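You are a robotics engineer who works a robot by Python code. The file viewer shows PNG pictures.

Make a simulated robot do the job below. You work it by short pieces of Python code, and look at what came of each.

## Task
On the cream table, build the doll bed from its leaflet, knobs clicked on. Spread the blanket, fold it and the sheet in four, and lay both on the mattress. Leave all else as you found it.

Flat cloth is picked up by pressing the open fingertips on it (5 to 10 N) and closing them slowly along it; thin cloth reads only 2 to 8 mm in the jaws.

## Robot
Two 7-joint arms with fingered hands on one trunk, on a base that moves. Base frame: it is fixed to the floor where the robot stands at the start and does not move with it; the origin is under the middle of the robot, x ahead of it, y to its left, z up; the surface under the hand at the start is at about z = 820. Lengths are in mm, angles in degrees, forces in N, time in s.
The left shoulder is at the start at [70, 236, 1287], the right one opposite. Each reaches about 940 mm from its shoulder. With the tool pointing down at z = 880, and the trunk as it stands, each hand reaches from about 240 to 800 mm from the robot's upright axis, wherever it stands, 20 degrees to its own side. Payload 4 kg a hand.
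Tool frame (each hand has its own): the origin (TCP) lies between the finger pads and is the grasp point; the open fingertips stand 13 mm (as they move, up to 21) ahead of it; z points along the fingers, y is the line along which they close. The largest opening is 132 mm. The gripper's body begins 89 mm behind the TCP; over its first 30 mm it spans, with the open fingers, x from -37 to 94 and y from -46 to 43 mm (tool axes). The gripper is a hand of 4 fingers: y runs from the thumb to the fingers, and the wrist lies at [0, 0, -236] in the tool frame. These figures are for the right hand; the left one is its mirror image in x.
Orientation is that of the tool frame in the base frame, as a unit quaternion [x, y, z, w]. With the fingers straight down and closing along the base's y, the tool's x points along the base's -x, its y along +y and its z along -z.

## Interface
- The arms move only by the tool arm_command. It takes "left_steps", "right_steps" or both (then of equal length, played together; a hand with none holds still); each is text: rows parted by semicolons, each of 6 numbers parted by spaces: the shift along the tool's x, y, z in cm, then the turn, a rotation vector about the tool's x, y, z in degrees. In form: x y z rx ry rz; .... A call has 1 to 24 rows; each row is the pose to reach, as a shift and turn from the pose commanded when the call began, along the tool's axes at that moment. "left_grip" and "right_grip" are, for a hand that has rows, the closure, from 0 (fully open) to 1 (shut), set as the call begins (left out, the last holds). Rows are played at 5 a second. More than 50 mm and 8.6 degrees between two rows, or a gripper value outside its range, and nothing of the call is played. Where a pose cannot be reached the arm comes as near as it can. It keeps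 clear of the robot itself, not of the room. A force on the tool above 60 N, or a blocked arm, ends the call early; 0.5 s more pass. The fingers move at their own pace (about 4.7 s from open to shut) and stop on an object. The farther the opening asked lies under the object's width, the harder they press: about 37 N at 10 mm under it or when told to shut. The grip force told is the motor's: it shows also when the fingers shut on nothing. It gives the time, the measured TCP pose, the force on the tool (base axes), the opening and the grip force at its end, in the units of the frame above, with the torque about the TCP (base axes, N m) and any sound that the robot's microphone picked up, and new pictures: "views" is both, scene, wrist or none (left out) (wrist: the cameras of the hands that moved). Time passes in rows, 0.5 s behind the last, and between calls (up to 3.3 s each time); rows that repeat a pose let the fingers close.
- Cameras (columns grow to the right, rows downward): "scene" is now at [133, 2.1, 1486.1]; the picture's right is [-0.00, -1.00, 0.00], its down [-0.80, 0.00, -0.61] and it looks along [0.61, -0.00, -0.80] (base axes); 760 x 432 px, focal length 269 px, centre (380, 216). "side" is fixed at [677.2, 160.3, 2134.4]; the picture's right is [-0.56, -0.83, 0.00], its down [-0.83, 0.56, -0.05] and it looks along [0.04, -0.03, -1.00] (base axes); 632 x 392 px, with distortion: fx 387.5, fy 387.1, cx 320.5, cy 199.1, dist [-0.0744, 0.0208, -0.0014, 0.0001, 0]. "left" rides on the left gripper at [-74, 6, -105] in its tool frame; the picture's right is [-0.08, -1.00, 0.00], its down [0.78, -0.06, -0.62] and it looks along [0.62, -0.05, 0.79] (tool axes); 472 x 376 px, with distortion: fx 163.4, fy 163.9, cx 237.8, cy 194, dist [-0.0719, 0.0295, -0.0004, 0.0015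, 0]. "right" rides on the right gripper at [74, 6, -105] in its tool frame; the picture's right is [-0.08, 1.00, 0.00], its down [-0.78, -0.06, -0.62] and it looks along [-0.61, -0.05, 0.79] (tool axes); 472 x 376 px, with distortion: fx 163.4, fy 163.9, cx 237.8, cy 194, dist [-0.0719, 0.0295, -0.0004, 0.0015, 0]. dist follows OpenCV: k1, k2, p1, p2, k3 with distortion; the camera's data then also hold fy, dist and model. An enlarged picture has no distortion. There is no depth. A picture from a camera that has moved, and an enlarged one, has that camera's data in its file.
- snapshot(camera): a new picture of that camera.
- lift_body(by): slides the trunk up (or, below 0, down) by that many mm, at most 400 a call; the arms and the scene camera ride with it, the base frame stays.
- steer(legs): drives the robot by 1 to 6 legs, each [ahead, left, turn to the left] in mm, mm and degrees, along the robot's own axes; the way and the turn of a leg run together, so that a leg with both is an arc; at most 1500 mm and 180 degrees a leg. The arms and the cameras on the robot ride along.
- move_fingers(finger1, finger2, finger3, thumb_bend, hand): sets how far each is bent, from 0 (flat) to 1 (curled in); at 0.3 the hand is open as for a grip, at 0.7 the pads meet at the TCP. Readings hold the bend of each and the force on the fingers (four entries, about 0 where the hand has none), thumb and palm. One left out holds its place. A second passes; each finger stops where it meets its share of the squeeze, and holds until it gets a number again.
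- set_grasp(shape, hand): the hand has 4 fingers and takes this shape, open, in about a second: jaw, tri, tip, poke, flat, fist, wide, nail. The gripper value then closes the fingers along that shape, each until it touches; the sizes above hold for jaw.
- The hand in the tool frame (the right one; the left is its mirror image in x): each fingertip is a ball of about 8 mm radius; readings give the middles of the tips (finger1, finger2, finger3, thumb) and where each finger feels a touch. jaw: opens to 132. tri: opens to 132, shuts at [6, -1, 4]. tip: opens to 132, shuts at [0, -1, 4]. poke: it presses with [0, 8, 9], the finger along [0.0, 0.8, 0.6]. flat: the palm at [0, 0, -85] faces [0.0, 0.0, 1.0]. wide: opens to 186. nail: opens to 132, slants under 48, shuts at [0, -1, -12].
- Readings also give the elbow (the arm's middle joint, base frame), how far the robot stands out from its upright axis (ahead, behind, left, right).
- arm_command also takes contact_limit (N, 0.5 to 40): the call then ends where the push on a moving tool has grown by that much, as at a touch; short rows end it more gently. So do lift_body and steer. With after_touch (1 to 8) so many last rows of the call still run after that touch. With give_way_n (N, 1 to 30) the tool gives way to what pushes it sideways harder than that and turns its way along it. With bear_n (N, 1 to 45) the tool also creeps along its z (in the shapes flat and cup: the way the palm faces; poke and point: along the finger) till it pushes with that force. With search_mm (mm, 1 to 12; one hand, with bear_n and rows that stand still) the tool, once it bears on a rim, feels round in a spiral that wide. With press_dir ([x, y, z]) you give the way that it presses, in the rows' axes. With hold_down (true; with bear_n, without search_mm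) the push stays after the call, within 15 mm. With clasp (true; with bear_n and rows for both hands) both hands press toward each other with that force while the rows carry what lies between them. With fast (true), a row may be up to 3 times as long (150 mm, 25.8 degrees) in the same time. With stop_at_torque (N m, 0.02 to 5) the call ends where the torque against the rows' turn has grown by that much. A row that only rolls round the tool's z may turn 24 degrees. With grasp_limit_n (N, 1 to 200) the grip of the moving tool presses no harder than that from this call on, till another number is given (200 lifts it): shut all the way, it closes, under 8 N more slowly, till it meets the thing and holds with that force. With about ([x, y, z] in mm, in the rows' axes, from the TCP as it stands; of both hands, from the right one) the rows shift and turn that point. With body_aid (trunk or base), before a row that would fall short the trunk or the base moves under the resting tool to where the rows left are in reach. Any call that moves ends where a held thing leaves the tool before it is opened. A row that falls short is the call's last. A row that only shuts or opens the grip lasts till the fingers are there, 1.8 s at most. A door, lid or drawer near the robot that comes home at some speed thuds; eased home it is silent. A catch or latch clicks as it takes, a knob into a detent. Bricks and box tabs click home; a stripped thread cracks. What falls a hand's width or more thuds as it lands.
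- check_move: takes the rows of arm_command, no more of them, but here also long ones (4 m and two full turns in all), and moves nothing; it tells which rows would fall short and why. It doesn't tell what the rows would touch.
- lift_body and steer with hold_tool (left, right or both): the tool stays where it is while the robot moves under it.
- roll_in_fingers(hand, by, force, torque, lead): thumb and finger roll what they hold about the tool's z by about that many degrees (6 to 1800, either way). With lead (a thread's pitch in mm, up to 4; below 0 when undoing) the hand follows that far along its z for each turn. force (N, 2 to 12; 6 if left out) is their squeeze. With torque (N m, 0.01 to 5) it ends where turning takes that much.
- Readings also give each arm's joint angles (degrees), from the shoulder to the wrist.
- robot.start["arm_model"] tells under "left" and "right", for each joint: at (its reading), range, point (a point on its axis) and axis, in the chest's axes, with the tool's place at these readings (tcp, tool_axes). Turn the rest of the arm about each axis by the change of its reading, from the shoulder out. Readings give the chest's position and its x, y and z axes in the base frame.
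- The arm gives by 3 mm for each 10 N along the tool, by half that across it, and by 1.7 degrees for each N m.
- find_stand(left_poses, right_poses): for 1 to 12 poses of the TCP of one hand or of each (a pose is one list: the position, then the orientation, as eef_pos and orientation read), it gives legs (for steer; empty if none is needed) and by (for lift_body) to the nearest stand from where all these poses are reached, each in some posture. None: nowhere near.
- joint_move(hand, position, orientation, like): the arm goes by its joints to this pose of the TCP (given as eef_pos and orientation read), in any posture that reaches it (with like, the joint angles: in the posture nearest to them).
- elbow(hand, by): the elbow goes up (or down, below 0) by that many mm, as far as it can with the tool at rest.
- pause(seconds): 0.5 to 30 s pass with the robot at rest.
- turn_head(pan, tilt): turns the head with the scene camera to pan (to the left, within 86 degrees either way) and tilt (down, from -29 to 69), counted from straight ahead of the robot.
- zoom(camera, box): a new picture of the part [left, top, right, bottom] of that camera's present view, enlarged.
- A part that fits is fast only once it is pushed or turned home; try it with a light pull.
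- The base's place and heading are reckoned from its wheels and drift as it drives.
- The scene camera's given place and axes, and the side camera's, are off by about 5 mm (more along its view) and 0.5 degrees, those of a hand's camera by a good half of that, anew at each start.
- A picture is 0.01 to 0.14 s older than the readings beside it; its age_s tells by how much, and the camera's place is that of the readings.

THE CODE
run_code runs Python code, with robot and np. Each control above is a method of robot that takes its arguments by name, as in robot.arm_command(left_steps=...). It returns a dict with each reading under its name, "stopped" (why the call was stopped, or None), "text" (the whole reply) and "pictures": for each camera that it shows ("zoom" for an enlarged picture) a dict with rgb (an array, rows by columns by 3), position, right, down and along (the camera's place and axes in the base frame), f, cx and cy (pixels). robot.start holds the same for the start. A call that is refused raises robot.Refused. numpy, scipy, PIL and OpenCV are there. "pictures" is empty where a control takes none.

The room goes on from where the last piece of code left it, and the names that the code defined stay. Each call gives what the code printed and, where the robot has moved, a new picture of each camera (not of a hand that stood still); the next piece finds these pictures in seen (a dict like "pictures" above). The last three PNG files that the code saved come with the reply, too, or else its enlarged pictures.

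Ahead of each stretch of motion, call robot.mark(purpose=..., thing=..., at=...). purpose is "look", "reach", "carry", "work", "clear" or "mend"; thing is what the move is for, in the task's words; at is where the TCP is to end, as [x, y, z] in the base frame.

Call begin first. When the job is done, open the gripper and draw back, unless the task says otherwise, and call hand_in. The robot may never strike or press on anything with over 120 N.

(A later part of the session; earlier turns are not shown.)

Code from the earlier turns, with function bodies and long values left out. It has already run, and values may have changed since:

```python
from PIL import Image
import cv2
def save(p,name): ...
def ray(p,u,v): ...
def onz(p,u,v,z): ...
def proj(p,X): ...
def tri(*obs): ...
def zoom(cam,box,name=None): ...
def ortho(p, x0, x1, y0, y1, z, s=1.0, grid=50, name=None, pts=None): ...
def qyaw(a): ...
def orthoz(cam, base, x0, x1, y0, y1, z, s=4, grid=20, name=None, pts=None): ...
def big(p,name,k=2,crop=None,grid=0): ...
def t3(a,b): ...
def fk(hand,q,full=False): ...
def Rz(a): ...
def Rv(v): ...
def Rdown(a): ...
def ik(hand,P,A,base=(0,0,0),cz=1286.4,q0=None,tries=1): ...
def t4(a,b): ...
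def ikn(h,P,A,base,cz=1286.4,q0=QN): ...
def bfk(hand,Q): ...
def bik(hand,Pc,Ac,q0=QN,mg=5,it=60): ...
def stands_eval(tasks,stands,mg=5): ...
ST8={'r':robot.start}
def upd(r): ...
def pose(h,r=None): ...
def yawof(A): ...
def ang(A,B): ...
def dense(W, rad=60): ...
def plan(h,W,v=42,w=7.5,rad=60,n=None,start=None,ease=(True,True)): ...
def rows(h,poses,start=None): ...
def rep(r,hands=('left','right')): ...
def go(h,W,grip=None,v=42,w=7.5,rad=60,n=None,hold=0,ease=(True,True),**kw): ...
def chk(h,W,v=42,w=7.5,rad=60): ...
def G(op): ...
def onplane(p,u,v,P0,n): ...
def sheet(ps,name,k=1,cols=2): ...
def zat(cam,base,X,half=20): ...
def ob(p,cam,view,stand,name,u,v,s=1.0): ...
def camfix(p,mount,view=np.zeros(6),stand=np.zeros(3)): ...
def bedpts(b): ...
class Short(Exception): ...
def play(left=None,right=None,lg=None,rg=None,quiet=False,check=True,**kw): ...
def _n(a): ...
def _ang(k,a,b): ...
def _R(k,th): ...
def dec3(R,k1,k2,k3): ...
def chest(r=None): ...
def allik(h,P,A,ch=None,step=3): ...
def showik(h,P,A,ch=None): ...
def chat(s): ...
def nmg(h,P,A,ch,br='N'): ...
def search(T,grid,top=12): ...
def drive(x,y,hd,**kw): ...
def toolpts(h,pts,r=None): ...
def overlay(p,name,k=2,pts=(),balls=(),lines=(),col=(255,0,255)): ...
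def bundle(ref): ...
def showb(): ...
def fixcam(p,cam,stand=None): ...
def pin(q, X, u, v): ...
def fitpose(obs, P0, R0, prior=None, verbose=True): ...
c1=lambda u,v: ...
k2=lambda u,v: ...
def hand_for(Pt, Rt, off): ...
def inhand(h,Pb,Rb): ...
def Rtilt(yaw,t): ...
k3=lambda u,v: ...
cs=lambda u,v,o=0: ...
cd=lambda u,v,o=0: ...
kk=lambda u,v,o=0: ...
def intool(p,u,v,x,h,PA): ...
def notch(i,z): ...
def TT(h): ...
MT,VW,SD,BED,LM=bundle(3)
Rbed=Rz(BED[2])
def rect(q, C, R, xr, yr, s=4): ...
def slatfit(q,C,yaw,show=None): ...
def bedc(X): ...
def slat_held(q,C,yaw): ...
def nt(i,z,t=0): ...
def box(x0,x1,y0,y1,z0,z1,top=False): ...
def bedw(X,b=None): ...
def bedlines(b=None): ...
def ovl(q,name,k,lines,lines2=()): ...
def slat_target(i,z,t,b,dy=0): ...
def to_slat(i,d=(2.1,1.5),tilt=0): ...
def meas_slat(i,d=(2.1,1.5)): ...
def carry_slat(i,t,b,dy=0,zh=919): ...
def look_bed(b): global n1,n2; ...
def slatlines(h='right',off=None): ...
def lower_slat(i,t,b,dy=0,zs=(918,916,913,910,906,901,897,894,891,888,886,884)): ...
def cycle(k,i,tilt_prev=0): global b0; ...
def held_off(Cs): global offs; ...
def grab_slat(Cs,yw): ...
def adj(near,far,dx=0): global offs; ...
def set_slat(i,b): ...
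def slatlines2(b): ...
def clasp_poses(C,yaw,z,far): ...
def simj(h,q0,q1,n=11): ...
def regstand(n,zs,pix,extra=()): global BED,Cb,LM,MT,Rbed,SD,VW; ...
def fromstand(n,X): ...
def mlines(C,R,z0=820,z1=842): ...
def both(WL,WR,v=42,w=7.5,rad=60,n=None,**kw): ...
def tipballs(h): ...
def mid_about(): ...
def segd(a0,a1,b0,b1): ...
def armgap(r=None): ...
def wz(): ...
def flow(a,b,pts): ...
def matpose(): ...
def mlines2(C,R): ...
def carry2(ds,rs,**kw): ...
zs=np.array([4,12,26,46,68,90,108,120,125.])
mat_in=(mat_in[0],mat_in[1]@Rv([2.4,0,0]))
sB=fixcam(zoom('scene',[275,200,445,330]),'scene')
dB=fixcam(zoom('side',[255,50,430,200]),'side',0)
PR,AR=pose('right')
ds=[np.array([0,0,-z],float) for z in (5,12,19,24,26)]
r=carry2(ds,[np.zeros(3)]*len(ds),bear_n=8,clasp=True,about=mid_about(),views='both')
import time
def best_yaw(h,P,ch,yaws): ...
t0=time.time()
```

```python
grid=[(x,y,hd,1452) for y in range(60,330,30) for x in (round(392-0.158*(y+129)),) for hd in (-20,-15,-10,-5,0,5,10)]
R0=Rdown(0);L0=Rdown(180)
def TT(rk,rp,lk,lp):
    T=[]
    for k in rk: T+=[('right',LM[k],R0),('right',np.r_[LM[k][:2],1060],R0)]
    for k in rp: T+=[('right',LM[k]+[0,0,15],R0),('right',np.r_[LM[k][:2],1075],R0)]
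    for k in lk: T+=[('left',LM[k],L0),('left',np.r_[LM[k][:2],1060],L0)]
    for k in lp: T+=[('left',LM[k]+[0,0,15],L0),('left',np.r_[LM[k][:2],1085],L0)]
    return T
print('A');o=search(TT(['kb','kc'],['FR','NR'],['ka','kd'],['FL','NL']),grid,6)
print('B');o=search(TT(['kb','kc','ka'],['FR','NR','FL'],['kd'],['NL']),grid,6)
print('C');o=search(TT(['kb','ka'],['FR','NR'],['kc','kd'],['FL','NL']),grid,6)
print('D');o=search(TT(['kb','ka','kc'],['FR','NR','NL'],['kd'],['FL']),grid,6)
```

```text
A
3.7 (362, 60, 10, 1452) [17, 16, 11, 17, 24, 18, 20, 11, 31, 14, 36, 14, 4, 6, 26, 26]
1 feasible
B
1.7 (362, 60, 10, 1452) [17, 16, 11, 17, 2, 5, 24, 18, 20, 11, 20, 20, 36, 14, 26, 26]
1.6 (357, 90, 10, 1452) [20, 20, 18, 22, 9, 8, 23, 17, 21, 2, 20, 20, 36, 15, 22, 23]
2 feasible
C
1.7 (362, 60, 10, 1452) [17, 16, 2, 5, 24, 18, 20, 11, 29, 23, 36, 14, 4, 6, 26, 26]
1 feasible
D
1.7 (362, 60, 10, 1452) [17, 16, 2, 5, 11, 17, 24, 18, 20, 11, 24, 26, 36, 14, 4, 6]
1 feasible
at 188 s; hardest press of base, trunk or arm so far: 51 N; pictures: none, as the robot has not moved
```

```python
am=robot.start['arm_model']
print([j['range'] for j in am['right']['joints']] if 'joints' in am['right'] else am['right'])
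print([j['range'] for j in am['left']['joints']] if 'joints' in am['left'] else '')
for s in [(340,200,0,1452),(348,150,-10,1452)]:
    ch=chat(s);print('=====',s)
    for k,dz in (('kc',0),('FR',15),('NR',90),('FL',15)):
        print(k);showik('right',LM[k]+[0,0,dz],R0,ch)
    for k,dz in (('FL',15),('FL',60),('kc',0)):
        print(k);showik('left',LM[k]+[0,0,dz],L0,ch)
```

```text
{'at': [124.16, -1.09, -118.28, 78.17, -68.83, 38.47, 77.94], 'range': [[-66.0, 170.0], [-23.0, 147.0], [-147.0, 147.0], [2.0, 144.0], [-84.0, 84.0], [-115.0, 115.0], [-172.0, 172.0]], 'point': [[65.3, -164.4, 0.2], [65.3, -237.6, 0.1], [151.3, -235.8, 58.9], [359.9, -203.7, 183.7], [500.6, 33.8, 126.6], [549.4, 23.8, 65.9], [550.3, 23.9, 10.9]], 'axis': [[0.0, -1.0, -0.0017], [0.5645, 0.0014, -0.8255], [0.8253, 0.018, 0.5644], [-0.5045, 0.4725, 0.7227], [0.7558, -0.163, 0.6342], [0.207, 0.9783, 0.0047], [0.0162, 0.0014, -0.9999]], 'slides': [False, False, False, False, False, False, False], 'tcp': [553.2, 24.1, -170.4], 'tool_axes': [[-0.9999, -0.0019, -0.0162], [-0.0019, 1.0, 0.0014], [0.0162, 0.0014, -0.9999]]}

===== (340, 200, 0, 1452)
kc
right [868. 209. 845.]
    sw -180 -165 best mg 6 [30, -17, 1, 42, 42, -67, -122] elb [600, 68, 1179]
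    sw 18 177 best mg 19 [42, -3, -48, 42, -65, -58, 12] elb [656, 10, 1212]
FR
right [ 987. -242.  996.]
    sw -180 -75 best mg 26 [71, 3, 121, 30, 58, 15, 137] elb [728, -81, 1324]
    sw -3 93 best mg 20 [83, 26, -127, 30, -62, 30, 13] elb [725, -166, 1397]
    sw 120 153 best mg 28 [53, 23, 10, 30, -54, -84, -61] elb [681, -176, 1289]
    sw 165 177 best mg 9 [54, 14, 45, 30, 71, -60, 163] elb [689, -139, 1275]
NR
right [ 762. -227. 1071.]
    sw -81 -54 best mg 7 [99, -16, 138, 111, 44, -7, 91] elb [747, 40, 1481]
    sw 54 78 best mg 14 [113, 73, -131, 111, -70, -1, 36] elb [530, -359, 1481]
    sw 12 60 best mg 15 [-51, 129, 15, 111, -44, 9, 48] elb [601, -297, 1573]
FL
right [1011.  103. 1046.]
    sw 135 177 best mg 18 [55, -5, -4, 40, 9, -96, -92] elb [710, -3, 1282]
    sw 9 69 best mg 19 [91, -2, -128, 40, -64, 29, 49] elb [754, 2, 1442]
FL
left [1011.  103. 1046.]
    none
FL
left [1011.  103. 1091.]
    none
kc
left [868. 209. 845.]
    sw -180 -159 best mg 9 [25, -14, -7, 53, 40, -76, -117] elb [578, 353, 1161]
    sw 27 177 best mg 23 [65, 1, -108, 53, -61, -9, 53] elb [719, 413, 1298]
===== (348, 150, -10, 1452)
kc
right [868. 209. 845.]
    none
FR
right [ 987. -242.  996.]
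    none
NR
right [ 762. -227. 1071.]
    sw 36 78 best mg 19 [106, 51, -126, 110, -65, 2, 46] elb [562, -381, 1502]
    sw 33 45 best mg 4 [-62, 143, 33, 110, -47, 9, 55] elb [604, -329, 1564]
FL
right [1011.  103. 1046.]
    none
FL
left [1011.  103. 1046.]
    sw -180 -171 best mg 9 [48, -14, 7, 50, -60, -106, -15] elb [712, 248, 1252]
    sw 144 177 best mg 15 [50, -8, -7, 50, 2, -100, -72] elb [726, 275, 1255]
    sw 15 78 best mg 21 [93, 1, -125, 50, -63, 24, 64] elb [795, 290, 1454]
FL
left [1011.  103. 1091.]
    sw -180 -174 best mg 5 [50, -14, 6, 55, -41, -110, -33] elb [717, 245, 1260]
    sw 150 177 best mg 8 [51, -8, -5, 55, -5, -107, -66] elb [729, 270, 1262]
    sw 15 72 best mg 19 [99, 2, -126, 55, -65, 27, 66] elb [795, 300, 1489]
kc
left [868. 209. 845.]
    sw -180 -150 best mg 19 [13, -4, 1, 74, 56, -85, -136] elb [560, 331, 1123]
    sw 27 144 best mg 30 [71, 20, -117, 74, -53, -8, 65] elb [780, 412, 1330]
    sw 162 171 best mg 23 [14, 1, -6, 74, -61, -87, -14] elb [572, 356, 1124]
    sw 174 174 best mg 23 [14, 0, -4, 74, -17, -88, -59] elb [568, 348, 1124]
    sw 177 177 best mg 21 [13, -2, -1, 74, 37, -87, -115] elb [564, 339, 1123]
at 188 s; hardest press of base, trunk or arm so far: 51 N; pictures: none, as the robot has not moved
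```

```python
grid=[(round(392-0.158*(y+129))+dx,y,hd,1452) for y in range(20,200,20) for dx in (0,-25) for hd in (5,10,15,20,25)]
def TT(rk,rp,lk,lp):
    T=[]
    for h,ks,ps,A in (('right',rk,rp,R0),('left',lk,lp,L0)):
        for k in ks: T+=[(h,LM[k],A),(h,np.r_[LM[k][:2],1075],A)]
        for k in ps: T+=[(h,LM[k]+[0,0,12],A),(h,LM[k]+[0,0,60],A)]
    return T
print('A');o=search(TT(['kb','kc'],['FR','NR'],['ka','kd'],['FL','NL']),grid,4)
print('B');o=search(TT(['kb','kc','ka'],['FR','NR','FL'],['kd'],['NL']),grid,6)
print('E');o=search(TT(['kb','kc'],['FR','NR'],['ka'],['NL']),grid,6)
```

```text
A
3.3 (362, 60, 10, 1452) [17, 16, 11, 18, 24, 19, 20, 15, 31, 12, 36, 14, 3, 6, 26, 26]
1 feasible
B
13.1 (328, 120, 10, 1452) [24, 23, 20, 24, 13, 13, 23, 21, 21, 15, 20, 18, 36, 15, 19, 19]
11.0 (318, 180, 5, 1452) [26, 27, 21, 24, 16, 15, 21, 19, 21, 15, 19, 18, 36, 11, 17, 17]
10.8 (324, 140, 5, 1452) [22, 23, 13, 21, 12, 11, 22, 19, 21, 16, 17, 16, 37, 11, 21, 22]
10.6 (321, 160, 5, 1452) [24, 24, 18, 23, 14, 14, 22, 19, 21, 15, 17, 17, 38, 11, 19, 19]
10.1 (331, 100, 10, 1452) [22, 22, 16, 22, 10, 10, 23, 20, 21, 15, 19, 19, 36, 14, 21, 22]
6.8 (359, 80, 10, 1452) [19, 19, 16, 20, 7, 7, 24, 20, 21, 15, 21, 20, 37, 13, 23, 24]
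9 feasible
E
15.2 (321, 160, 5, 1452) [24, 24, 18, 23, 22, 19, 21, 15, 29, 18, 19, 19]
15.0 (331, 100, 10, 1452) [22, 22, 16, 22, 23, 20, 21, 15, 30, 18, 21, 22]
15.0 (328, 120, 10, 1452) [24, 23, 20, 24, 23, 21, 21, 15, 29, 19, 19, 19]
14.9 (343, 180, 5, 1452) [26, 25, 22, 24, 23, 20, 21, 15, 28, 15, 17, 18]
14.7 (318, 180, 5, 1452) [26, 27, 21, 24, 21, 19, 21, 15, 28, 20, 17, 17]
13.8 (346, 160, 5, 1452) [24, 23, 20, 24, 23, 19, 21, 15, 29, 14, 19, 19]
17 feasible
at 188 s; hardest press of base, trunk or arm so far: 51 N; pictures: none, as the robot has not moved
```

```python
S6=(328,120,10)
def pre(X,S):  # where a point must be now so that after the drive to S it is at X
    c=ST8['r']['robot x, y, heading'];v=Rz(c[2]-S[2])@(np.array(X,float)-[S[0],S[1],0]);return v+[c[0],c[1],0]
PL,AL=pose('left');PR,AR=pose('right');ex=Rbed[:,0]
dl=18*ex;dr=-18*ex
# let go first: three short rows, one still row
relL=[(PL+dl*s,AL) for s in (0.35,0.7,1,1)];relR=[(PR+dr*s,AR) for s in (0.35,0.7,1,1)]
tL=pre(np.r_[LM['kd'][:2],1080]+[-10,-20,0],S6);tR=pre(np.r_[LM['kb'][:2],1125],S6)
WL=[(PL+dl+[0,0,170],AL),(PL+dl+[-10,170,175],Rv([0,0,-10])@AL),(tL,Rdown(180+5))]
WR=[(PR+dr+[0,0,120],AR),(tR,Rdown(20))]
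pl=plan('left',WL,v=46,w=8,rad=50,start=relL[-1]);n=len(pl)
pr=plan('right',WR,v=46,w=8,rad=50,start=relR[-1],n=11);pr=pr+[pr[-1]]*(n-11)
print(n,tL,tR)
for a,b in zip(pl,pr): print(a[0].round(),round(yawof(a[1])),b[0].round(),round(yawof(b[1])))
print(robot.check_move(left_steps=rows('left',relL+pl),right_steps=rows('right',relR+pr))['text'] if n+4<=24 else 'too long')
```

```text
18 [ 846.4  411.9 1080. ] [ 785.5  -87.9 1125. ]
[960. -65. 953.] -93 [809. -56. 957.] 87
[960. -65. 998.] -93 [ 809.  -56. 1009.] 87
[ 960.  -65. 1043.] -93 [ 806.  -61. 1049.] 84
[ 959.  -56. 1085.] -93 [ 803.  -63. 1061.] 75
[ 957.  -16. 1102.] -96 [ 801.  -67. 1073.] 66
[ 954.   29. 1104.] -99 [ 798.  -70. 1084.] 57
[ 951.   73. 1105.] -101 [ 795.  -74. 1094.] 48
[ 944.  115. 1104.] -104 [ 792.  -79. 1104.] 39
[ 937.  143. 1103.] -112 [ 789.  -83. 1114.] 30
[ 926.  176. 1100.] -120 [ 787.  -86. 1121.] 23
[ 915.  209. 1097.] -128 [ 786.  -88. 1125.] 20
[ 903.  243. 1094.] -135 [ 786.  -88. 1125.] 20
[ 892.  276. 1091.] -143 [ 786.  -88. 1125.] 20
[ 881.  309. 1089.] -151 [ 786.  -88. 1125.] 20
[ 870.  342. 1086.] -159 [ 786.  -88. 1125.] 20
[ 859.  375. 1083.] -166 [ 786.  -88. 1125.] 20
[ 850.  400. 1081.] -172 [ 786.  -88. 1125.] 20
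[ 846.  412. 1080.] -175 [ 786.  -88. 1125.] 20
every row is in reach
left fingertips at the last pose, as now bent (base frame): [[826.0, 363.0, 1075.0], [849.0, 365.0, 1076.0], [872.0, 367.0, 1075.0], [847.0, 389.0, 1113.0]]
right fingertips at the last pose, as now bent (base frame): [[750.0, -48.0, 1120.0], [771.0, -40.0, 1120.0], [793.0, -32.0, 1120.0], [780.0, -65.0, 1160.0]]
at 188 s; hardest press of base, trunk or arm so far: 51 N; pictures: scene, side
```

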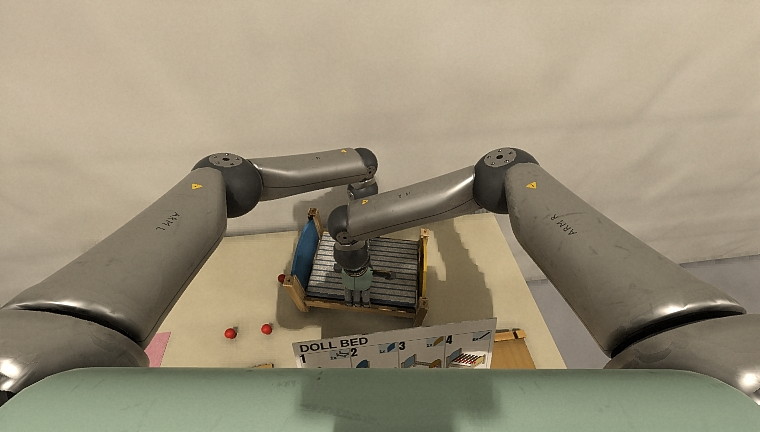

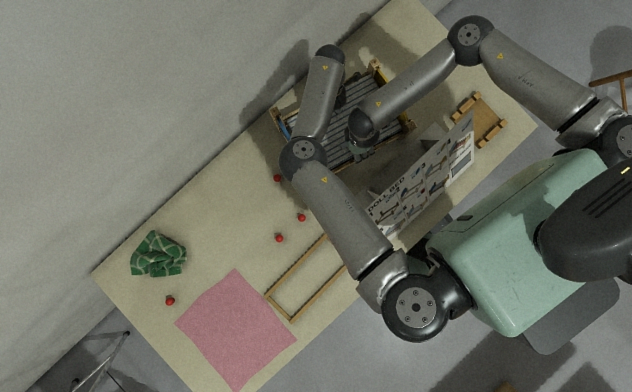

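```python
pr=plan('right',WR,v=46,w=8,rad=50,start=relR[-1],n=14);pr=pr+[pr[-1]]*(n-14)
robot.mark(purpose='clear',thing='mattress',at=tR.round().tolist())
r=play(left=relL+pl,right=relR+pr,views='both')
print(armgap())
```

```text
left P [956.1 -65.7 929.7] yaw -93.3 z-axis [-0.111, -0.028, -0.993] F [0.2, 0.2, 0.3] T [-0.02, 0.03, 0.01] gap 37.5 grip 0.1 q [75, 2, -107, 51, -70, 5, 134] elb [785.9, 109.9, 1354.0]
right P [813.6 -56.8 931.9] yaw 86.4 z-axis [0.137, -0.049, -0.989] F [0.3, -0.7, -0.1] T [0.12, 0.04, 0.0] gap 40.7 grip 0.1 q [78, -4, -116, 88, -68, -19, 9] elb [806.1, -292.1, 1369.0]
t 189.2 stopped: stopped in row 4 (left hand): the held thing left the tool; the commanded pose is now the measured one | left joints allow a turn about the tool's z of: [330.0, -50.0] | right joints allow a turn about the tool's z of: [170.0, -200.0] | hardest press of base, trunk or arm so far: 51 N | stopped in row 4 (left hand): the held thing left the tool; the commanded pose is now the measured one
125
at 189 s; hardest press of base, trunk or arm so far: 51 N; pictures: scene, right, left, side
```

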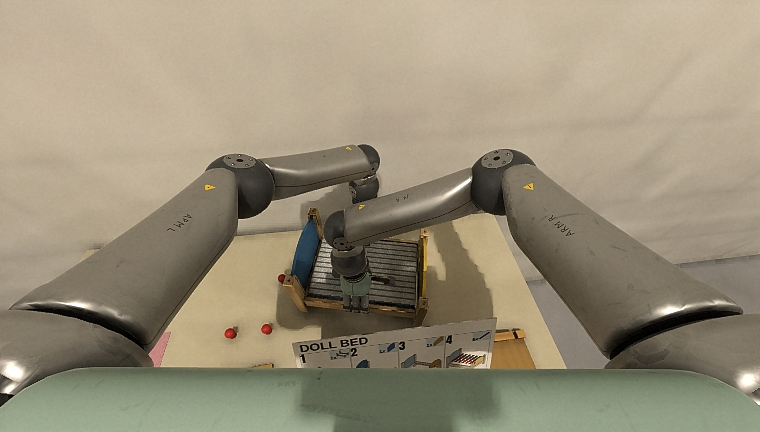

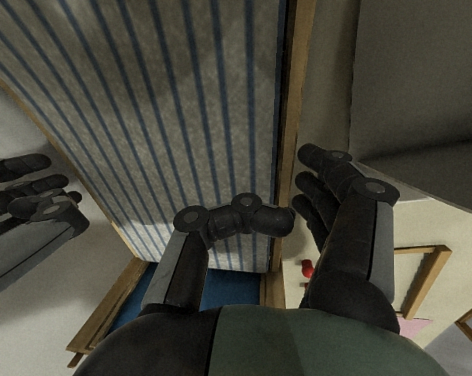

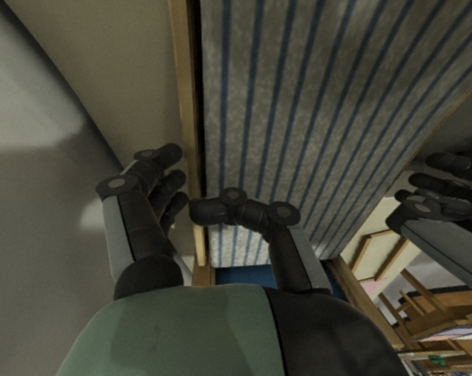

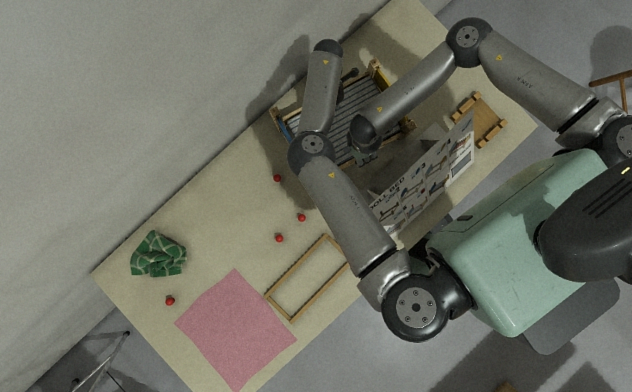

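```python
PL,AL=pose('left');PR,AR=pose('right')
WL=[(PL+[0,0,170],AL),(PL+[-8,170,175],Rv([0,0,-10])@AL),(tL,Rdown(185))]
WR=[(PR+[0,0,120],AR),(tR,Rdown(20))]
pl=plan('left',WL,v=46,w=8,rad=50);n=len(pl)
pr=plan('right',WR,v=46,w=8,rad=50,n=14);pr=pr+[pr[-1]]*(n-14)
r=play(left=pl,right=pr,views='both')
print(armgap())
```

```text
left P [ 846.7  412.8 1079.8] yaw -175.0 z-axis [0.002, -0.002, -1.0] F [0.0, 0.5, 0.3] T [-0.08, 0.01, -0.01] gap 36.8 grip 0.1 q [112, 70, -131, 91, -70, 7, 22] elb [574.0, 436.0, 1487.1]
right P [ 785.3  -87.3 1125.2] yaw 20.0 z-axis [0.0, 0.0, -1.0] F [0.1, -0.2, -0.1] T [0.04, 0.02, 0.01] gap 41.2 grip 0.0 q [106, 7, -108, 114, -69, 8, 89] elb [812.0, -355.0, 1537.2]
t 193.5 stopped: None | left joints allow a turn about the tool's z of: [190.0, -150.0] | right joints allow a turn about the tool's z of: [80.0, -270.0] | hardest press of base, trunk or arm so far: 51 N
496
at 193 s; hardest press of base, trunk or arm so far: 51 N; pictures: scene, right, left, side
```

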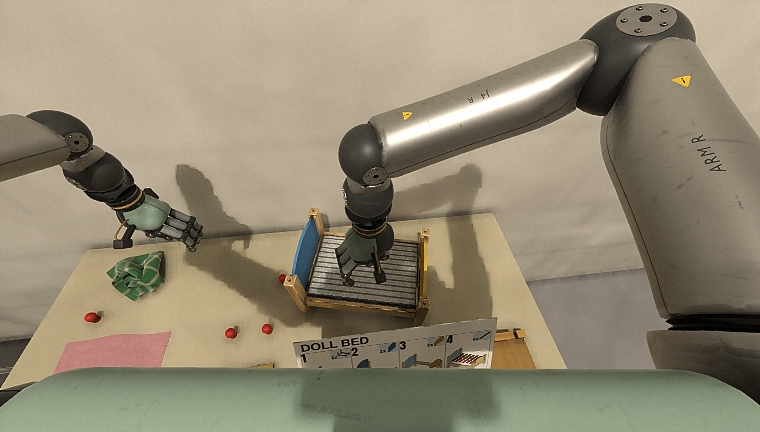

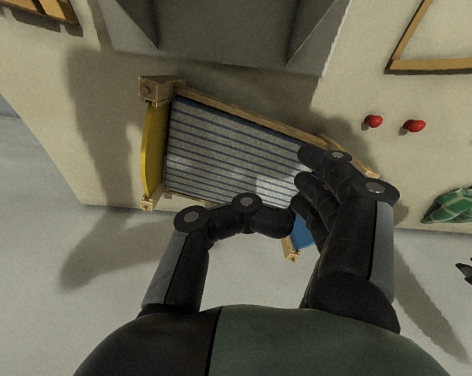

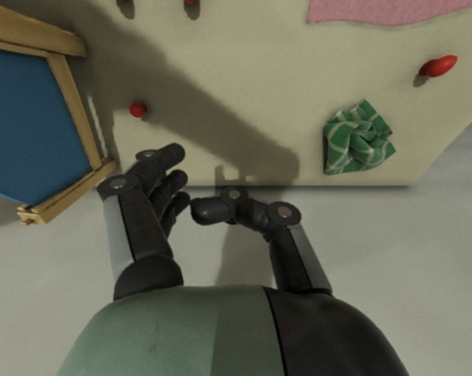

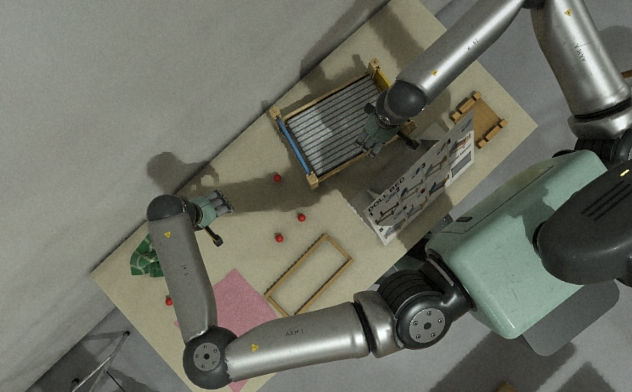

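```python
s5=dict(seen)
pR=fixcam(seen['right'],'right');pS=fixcam(seen['scene'],'scene')
zb=zoom('right',[130,60,390,267]);zbf=fixcam(zb,'right')
Cm=bedw([0,0,903]);ML=[(Cm+Rbed@a,Cm+Rbed@b) for a,b in box(-101,101,-155,155,-14,14)]
im1=ovl(zbf,None,2,bedlines(np.zeros(6)),ML)
zc=zoom('scene',[270,195,450,330]);im2=ovl(fixcam(zc,'scene'),None,1.5,bedlines(np.zeros(6)),ML)
Image.fromarray(im1).save('a.png');Image.fromarray(im2).save('b.png')
print(MT)
```

```text
{'side': array([ 1.4, -1. ,  1.8,  0.2,  0.2, -0.1]), 'scene': array([ -1.2,   4.1, -13.3,   0.2,   0.1,  -0.5]), 'left': array([ 0.2, -0.2, -6.5,  0.1,  0. ,  0.1]), 'right': array([-1.5, -1.1,  0.3,  0.5, -0.1, -0. ])}
at 193 s; hardest press of base, trunk or arm so far: 51 N; pictures: a.png, b.png
```

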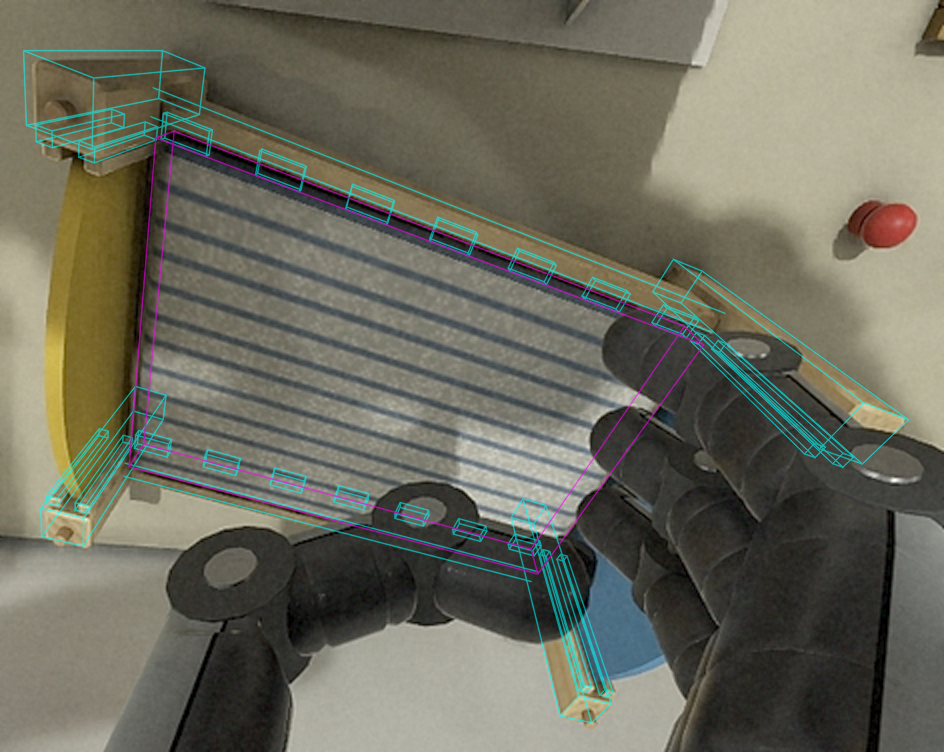

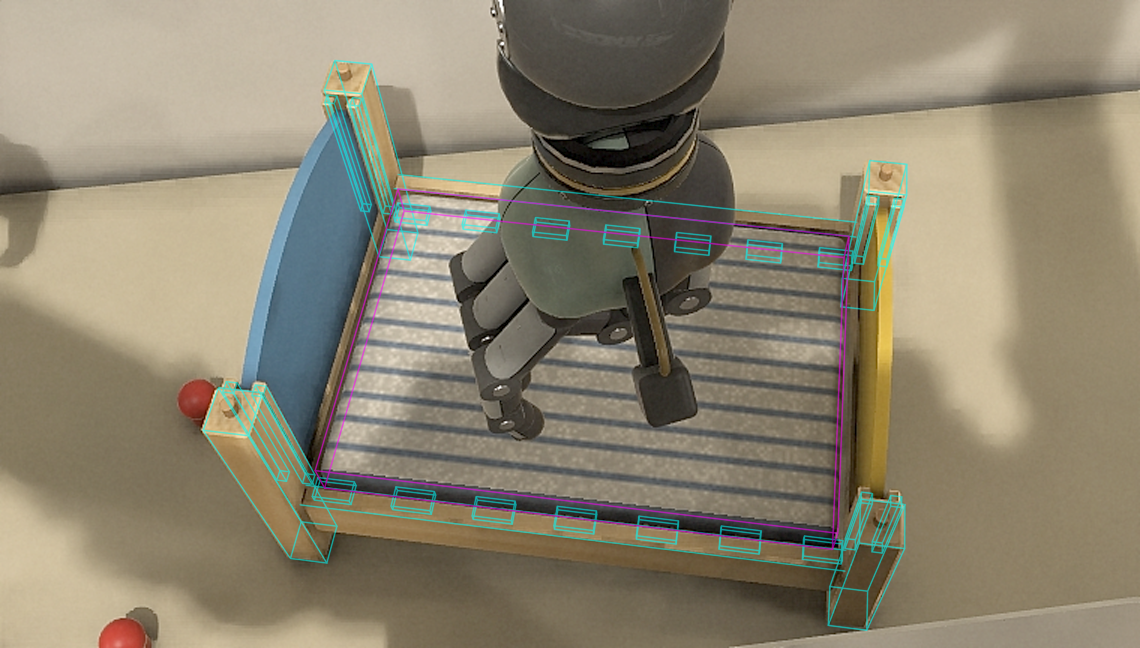

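```python
pL=fixcam(seen['left'],'left')
zL5={k:zat('left',pL,LM[k],30) for k in ('kc','kd','FL')}
zR5={k:zat('right',pR,LM[k],30) for k in ('kb','ka','NR','FR','FL')}
robot.mark(purpose='reach',thing='knobs',at=[712,212,1125])
r=drive(*S6)
```

```text
left P [ 701.4  724.7 1079.3] yaw -167.1 z-axis [0.0, -0.002, -1.0] F [-0.4, 0.0, 0.1] T [-0.01, -0.06, 0.0] gap 37.5 grip 0.0 q [112, 70, -131, 91, -70, 7, 22] elb [428.9, 709.0, 1486.9]
right P [ 709.5  221.2 1125.3] yaw 28.0 z-axis [0.0, -0.002, -1.0] F [0.3, 0.0, -0.2] T [0.01, 0.06, 0.01] gap 40.7 grip 0.1 q [106, 7, -108, 114, -69, 8, 89] elb [773.9, -41.9, 1537.2]
t 196.1 stopped: None | hardest press of base, trunk or arm so far: 51 N
[327.2, 126.4, 10.8] [330.2, 131.6, 1452.2]
at 196 s; hardest press of base, trunk or arm so far: 51 N; pictures: scene, right, left, side, 366_zoom.png, 367_zoom.png, 368_zoom.png
```

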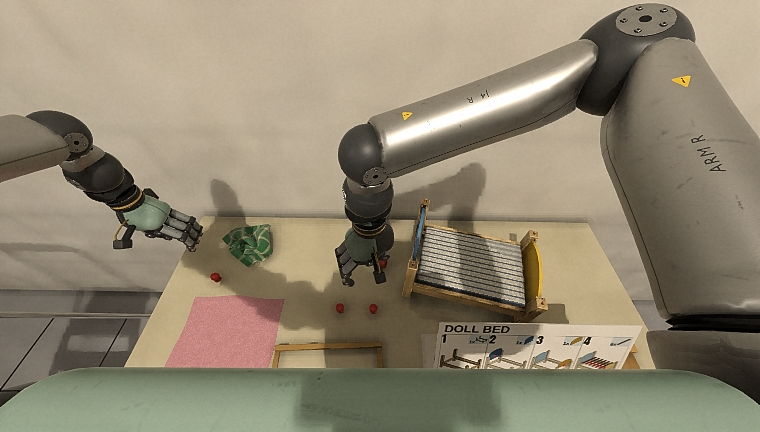

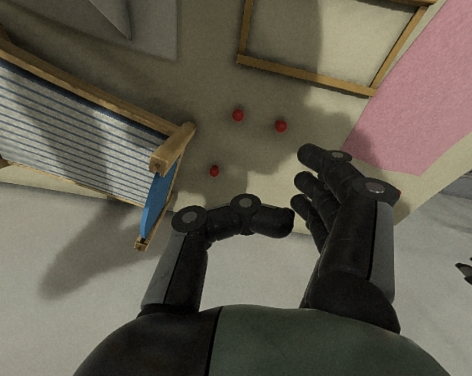

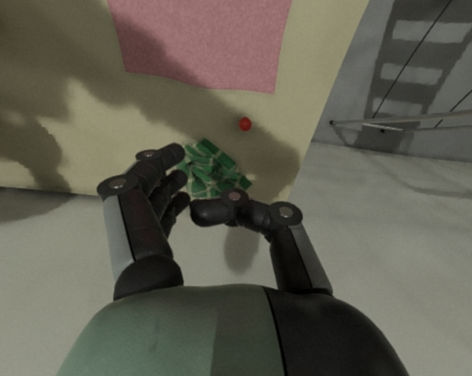

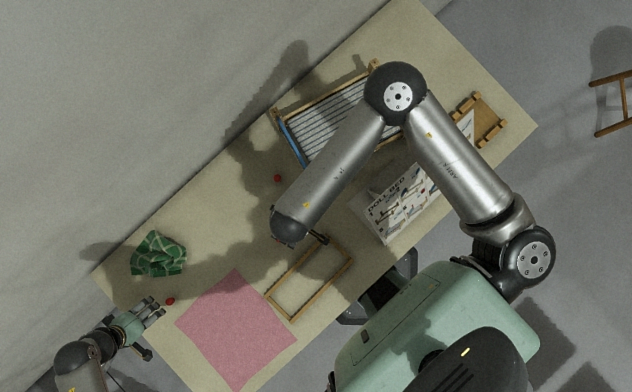

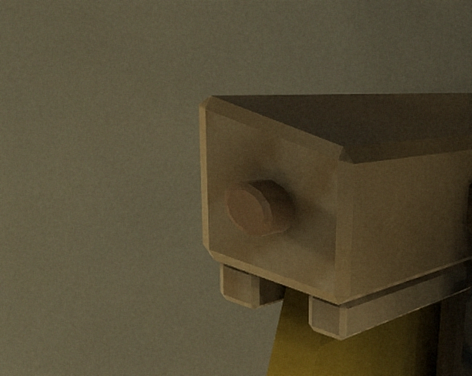

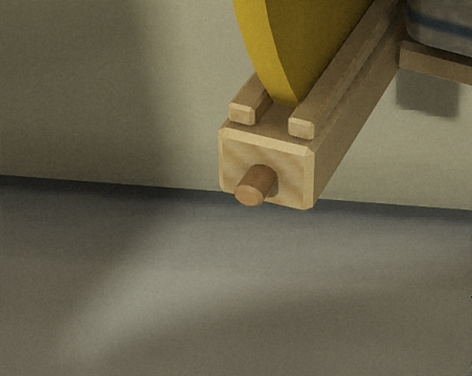

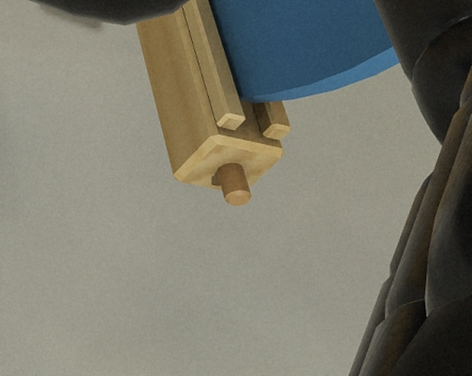

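```python
s6=dict(seen)
pS=fixcam(seen['scene'],'scene');pR=fixcam(seen['right'],'right');pL=fixcam(seen['left'],'left')
names=['FL','NL','FR','NR','ka','kb','kd']
zs6={k:zat('scene',pS,LM[k],20) for k in names}
ims=[]
for k in names:
    q=fixcam(zs6[k],'scene');im=overlay(q,None,1,pts=[LM[k]]);ims.append(im[66:366,230:530]);print(k,proj(q,LM[k])[0].round(1))
ims.append(np.zeros_like(ims[0]))
Image.fromarray(np.vstack([np.hstack(ims[:4]),np.hstack(ims[4:])])).save('a.png')
zR6={k:zat('right',pR,LM[k],20) for k in ('kb','ka','kc','NL')};zL6={k:zat('left',pL,LM[k],20) for k in ('kd',)}
ims=[overlay(fixcam(zR6[k],'right'),None,1,pts=[LM[k]])[38:338,86:386] for k in zR6]+[overlay(fixcam(zL6['kd'],'left'),None,1,pts=[LM['kd']])[38:338,86:386]]
Image.fromarray(np.hstack(ims)).save('b.png')
```

```text
FL [387.4 210.7]
NL [377.  217.4]
FR [385.4 211.4]
NR [376.9 216.8]
ka [377.7 220. ]
kb [383.3 216.1]
kd [385.8 216.3]
at 196 s; hardest press of base, trunk or arm so far: 51 N; pictures: a.png, b.png
```

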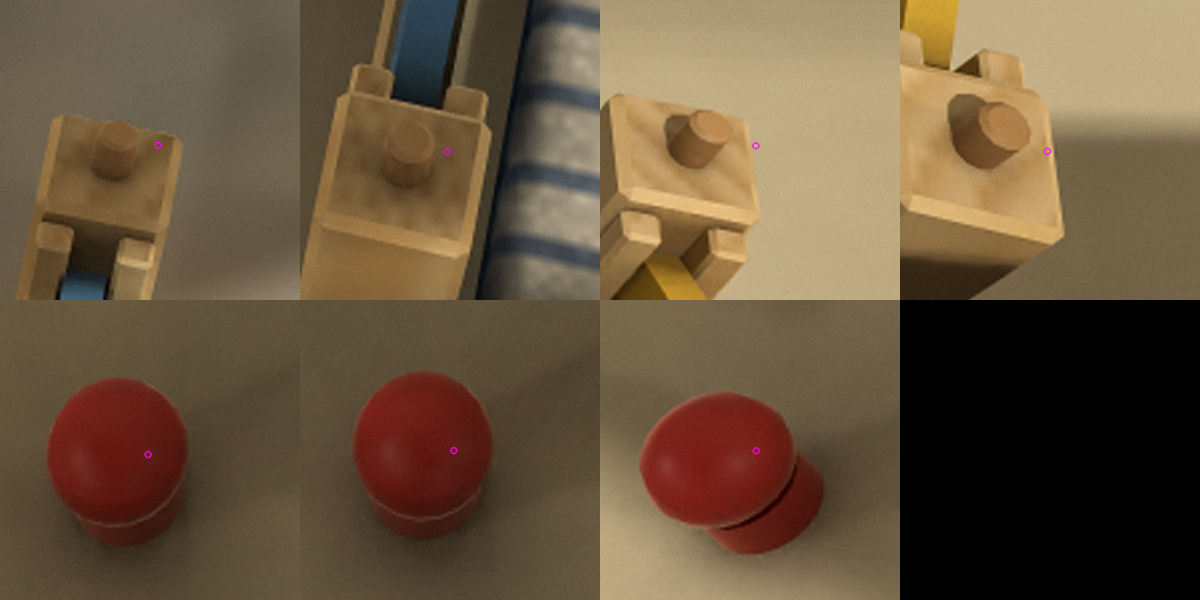

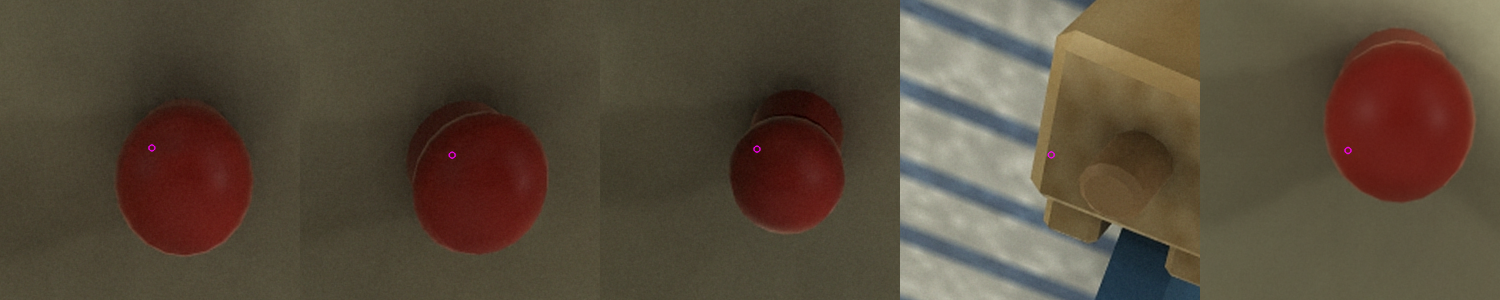

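```python
pix={'FL':(345,203),'NL':(339,208),'FR':(339,191),'NR':(335,191),'ka':(348,218.5),'kb':(353,212.5),'kd':(348.5,225.5)}
LM4=dict(LM)
regstand(5,zs6,pix)
for k in ['ka','kb','kc','kd','FL','NL','FR','NR']: print(k,np.round(LM[k],1),np.round(LM[k]-LM4[k],1))
def redblob(p,thr=1.6):
    im=p['rgb'].astype(float);m=(im[...,0]>thr*im[...,1])&(im[...,0]>thr*im[...,2])&(im[...,0]>25)
    m=cv2.morphologyEx(m.astype(np.uint8),cv2.MORPH_CLOSE,np.ones((5,5),np.uint8));return m
def knoblines(Cc,R=np.eye(3),rb=13,rz=13,rc=11,zb=-24,zt=-10):
    L=[];t=np.linspace(0,2*np.pi,33)
    for z in (zb,zt):
        c=[Cc+R@np.array([rc*np.cos(a),rc*np.sin(a),z]) for a in t];L+=list(zip(c[:-1],c[1:]))
    return L
ims=[]
for q,k in [(fixcam(zs6['kd'],'scene'),'kd'),(fixcam(zs6['kb'],'scene'),'kb')]:
    ims.append(overlay(q,None,1,balls=[(LM[k],13)],lines=knoblines(LM[k]))[66:366,230:530])
for q,k in [(fixcam(zR6['kb'],'right'),'kb'),(fixcam(zR6['kc'],'right'),'kc'),(fixcam(zL6['kd'],'left'),'kd')]:
    ims.append(overlay(q,None,1,balls=[(LM[k],13)],lines=knoblines(LM[k]))[38:338,86:386])
Image.fromarray(np.hstack(ims)).save('a.png')
```

```text
cost 63.49504503473539 n 297 max 2.664732545273796
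{0: array([7.25, 8.  , 1.33]), 1: array([3.8 , 8.35, 1.03]), 2: array([4.6 , 7.98, 1.03]), 3: array([1.66, 3.96, 0.42]), 4: array([0.45, 3.96, 0.32]), 5: array([0., 0., 0.])} [ 887.59  -55.86   -3.47  225.8   345.86 1031.1   981.17] [ -1.12   4.26 -13.28   0.16   0.09  -0.53] [-0.24 -0.44  0.   -0.01  0.   -0.05]
ka [694.4 316.6 843.3] [-1.   4.8  0.1]
kb [711.9 217.  843.5] [-0.4  4.9  0. ]
kc [867.4 214.8 844.8] [-0.4  5.9  0.2]
kd [713.8 740.2 845.5] [-3.6  4.6  0.6]
FL [1010.8  109.9 1031.1] [0.2 6.9 0.1]
NL [ 785.4  123.6 1031.1] [0.1 5.4 0.1]
FR [ 989.8 -235.3  981.2] [2.5 6.8 0.1]
NR [ 764.4 -221.6  981.2] [2.4 5.3 0.1]
at 196 s; hardest press of base, trunk or arm so far: 51 N; pictures: a.png
```

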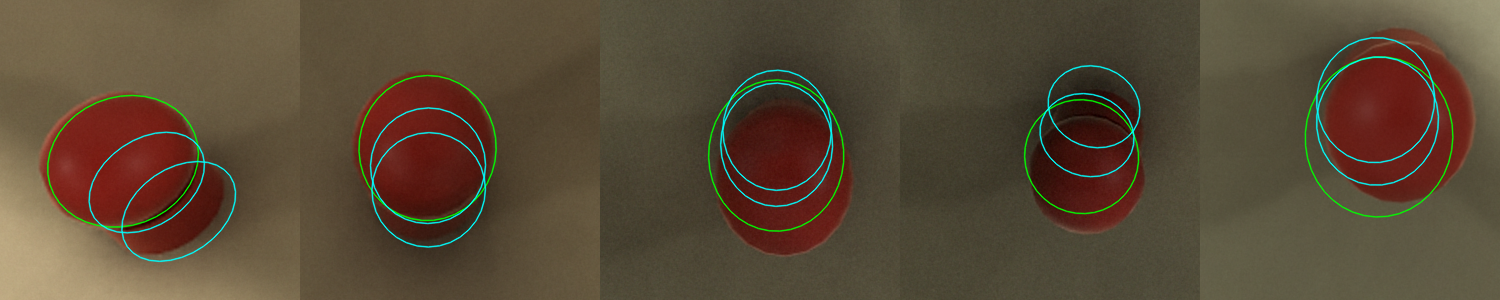

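```python
tR=LM['kb']+[2,0,48];tL=LM['kd']+[-2,2,48]
robot.mark(purpose='reach',thing='knobs',at=LM['kb'].round().tolist())
r=both([(tL,Rdown(190))],[(tR,Rdown(28))],v=24,lg=G(52),rg=G(52),views='wrist')
print(r['right_fingertips'],r['left_fingertips'])
```

```text
left P [712.2 741.3 894.2] yaw -170.1 z-axis [0.004, -0.002, -1.0] F [0.0, 0.3, 0.5] T [-0.07, 0.0, 0.0] gap 52.0 grip 0.1 q [78, 58, -123, 68, -47, 9, 14] elb [495.1, 683.1, 1393.1]
right P [714.1 216.2 891.3] yaw 27.9 z-axis [-0.001, -0.002, -1.0] F [0.0, 0.0, -0.2] T [0.01, 0.0, 0.01] gap 52.4 grip 0.0 q [79, 1, -124, 91, -56, -12, 72] elb [768.1, -10.9, 1368.0]
t 199.5 stopped: None | left joints allow a turn about the tool's z of: [190.0, -170.0] | right joints allow a turn about the tool's z of: [120.0, -260.0] | hardest press of base, trunk or arm so far: 51 N
[[23.0, 33.0, 4.8], [0.2, 33.8, 5.2], [-22.3, 33.7, 4.7], [0.4, -36.5, 2.9]] [[-23.4, 33.8, 5.0], [0.2, 34.4, 5.4], [23.0, 34.1, 4.8], [-0.5, -34.8, 3.4]]
at 200 s; hardest press of base, trunk or arm so far: 51 N; pictures: scene, right, left, side
```

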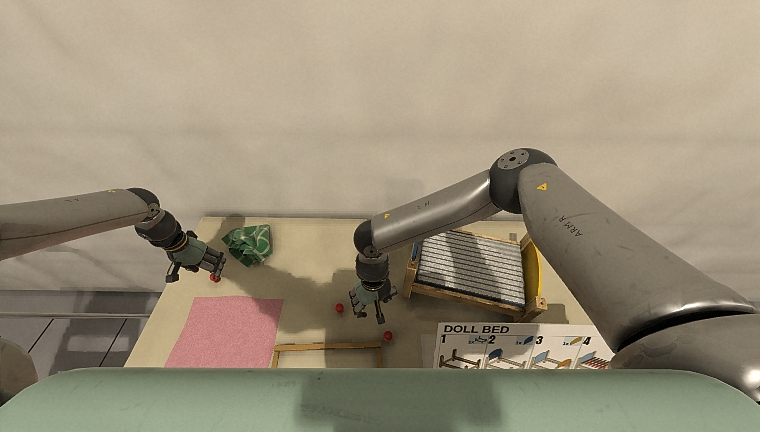

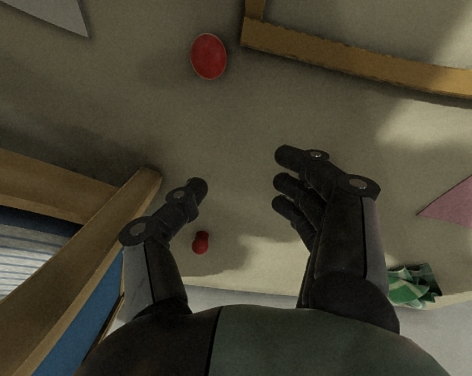

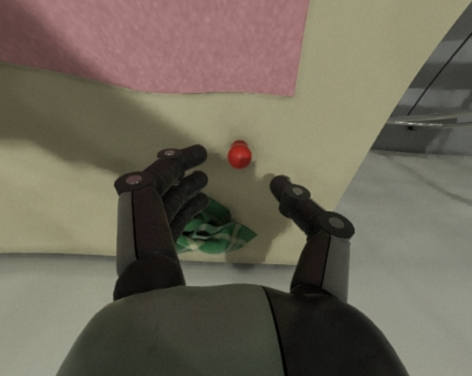

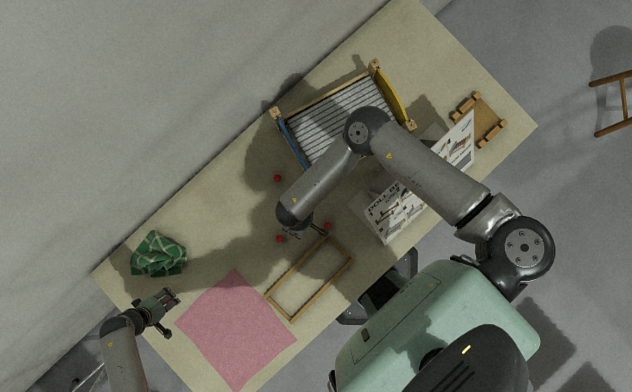

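```python
print(r['text'])
pS=fixcam(seen['scene'],'scene');pR=fixcam(seen['right'],'right');pL=fixcam(seen['left'],'left')
za=zoom('scene',[367,325,407,348]);zb=zoom('right',[174,30,244,86]);zc=zoom('side',[312,216,344,236])
zd=zoom('left',[210,131,270,179])
sheet([za,zb,zc,zd],'a.png',1)
```

```text
time_s: 199.5
left_eef_pos: [712.2, 741.3, 894.2]
left_orientation: [0.996, 0.086, 0.002, 0.001]
left_contact_force: [0.0, 0.3, 0.5]
left_ft_torque: [-0.07, 0.0, 0.0]
left_finger_gap: 52.0
left_grasp_force: 0.1
left_shape: jaw
left_bend: [0.54, 0.54, 0.54, 0.54]
left_finger forces: [0.0, 0.1, 0.0, 0.0, 0.0, 0.0]
left_fingertips: [[-23.4, 33.8, 5.0], [0.2, 34.4, 5.4], [23.0, 34.1, 4.8], [-0.5, -34.8, 3.4]]
left_joint angles: [78.1, 58.0, -122.7, 67.8, -47.2, 8.7, 14.5]
left_elbow: [495.1, 683.1, 1393.1]
right_eef_pos: [714.1, 216.2, 891.3]
right_orientation: [-0.241, 0.971, -0.001, -0.001]
right_contact_force: [0.0, 0.0, -0.2]
right_ft_torque: [0.01, 0.0, 0.01]
right_finger_gap: 52.4
right_grasp_force: 0.0
right_shape: jaw
right_bend: [0.54, 0.54, 0.54, 0.54]
right_finger forces: [0.0, 0.0, 0.0, 0.1, 0.0, 0.0]
right_fingertips: [[23.0, 33.0, 4.8], [0.2, 33.8, 5.2], [-22.3, 33.7, 4.7], [0.4, -36.5, 2.9]]
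right_joint angles: [79.0, 1.0, -124.4, 90.8, -55.5, -11.6, 72.3]
right_elbow: [768.1, -10.9, 1368.0]
left joints allow a turn about the tool's z of: [190.0, -170.0]
right joints allow a turn about the tool's z of: [120.0, -260.0]
trunk travel left (down, up): [-932.0, 8.0]
robot x, y, heading: [327.3, 126.2, 10.7]
stands out: [540.0, 290.0, 610.0, 300.0]
chest position: [331.5, 129.8, 1451.6]
chest axes: [[0.9828, 0.1847, -0.0036], [-0.1847, 0.9828, -0.002], [0.0031, 0.0026, 1.0]]
head pan, tilt: [-0.2, 52.4]
hardest press of base, trunk or arm so far: 51 N
at 200 s; hardest press of base, trunk or arm so far: 51 N; pictures: a.png
```

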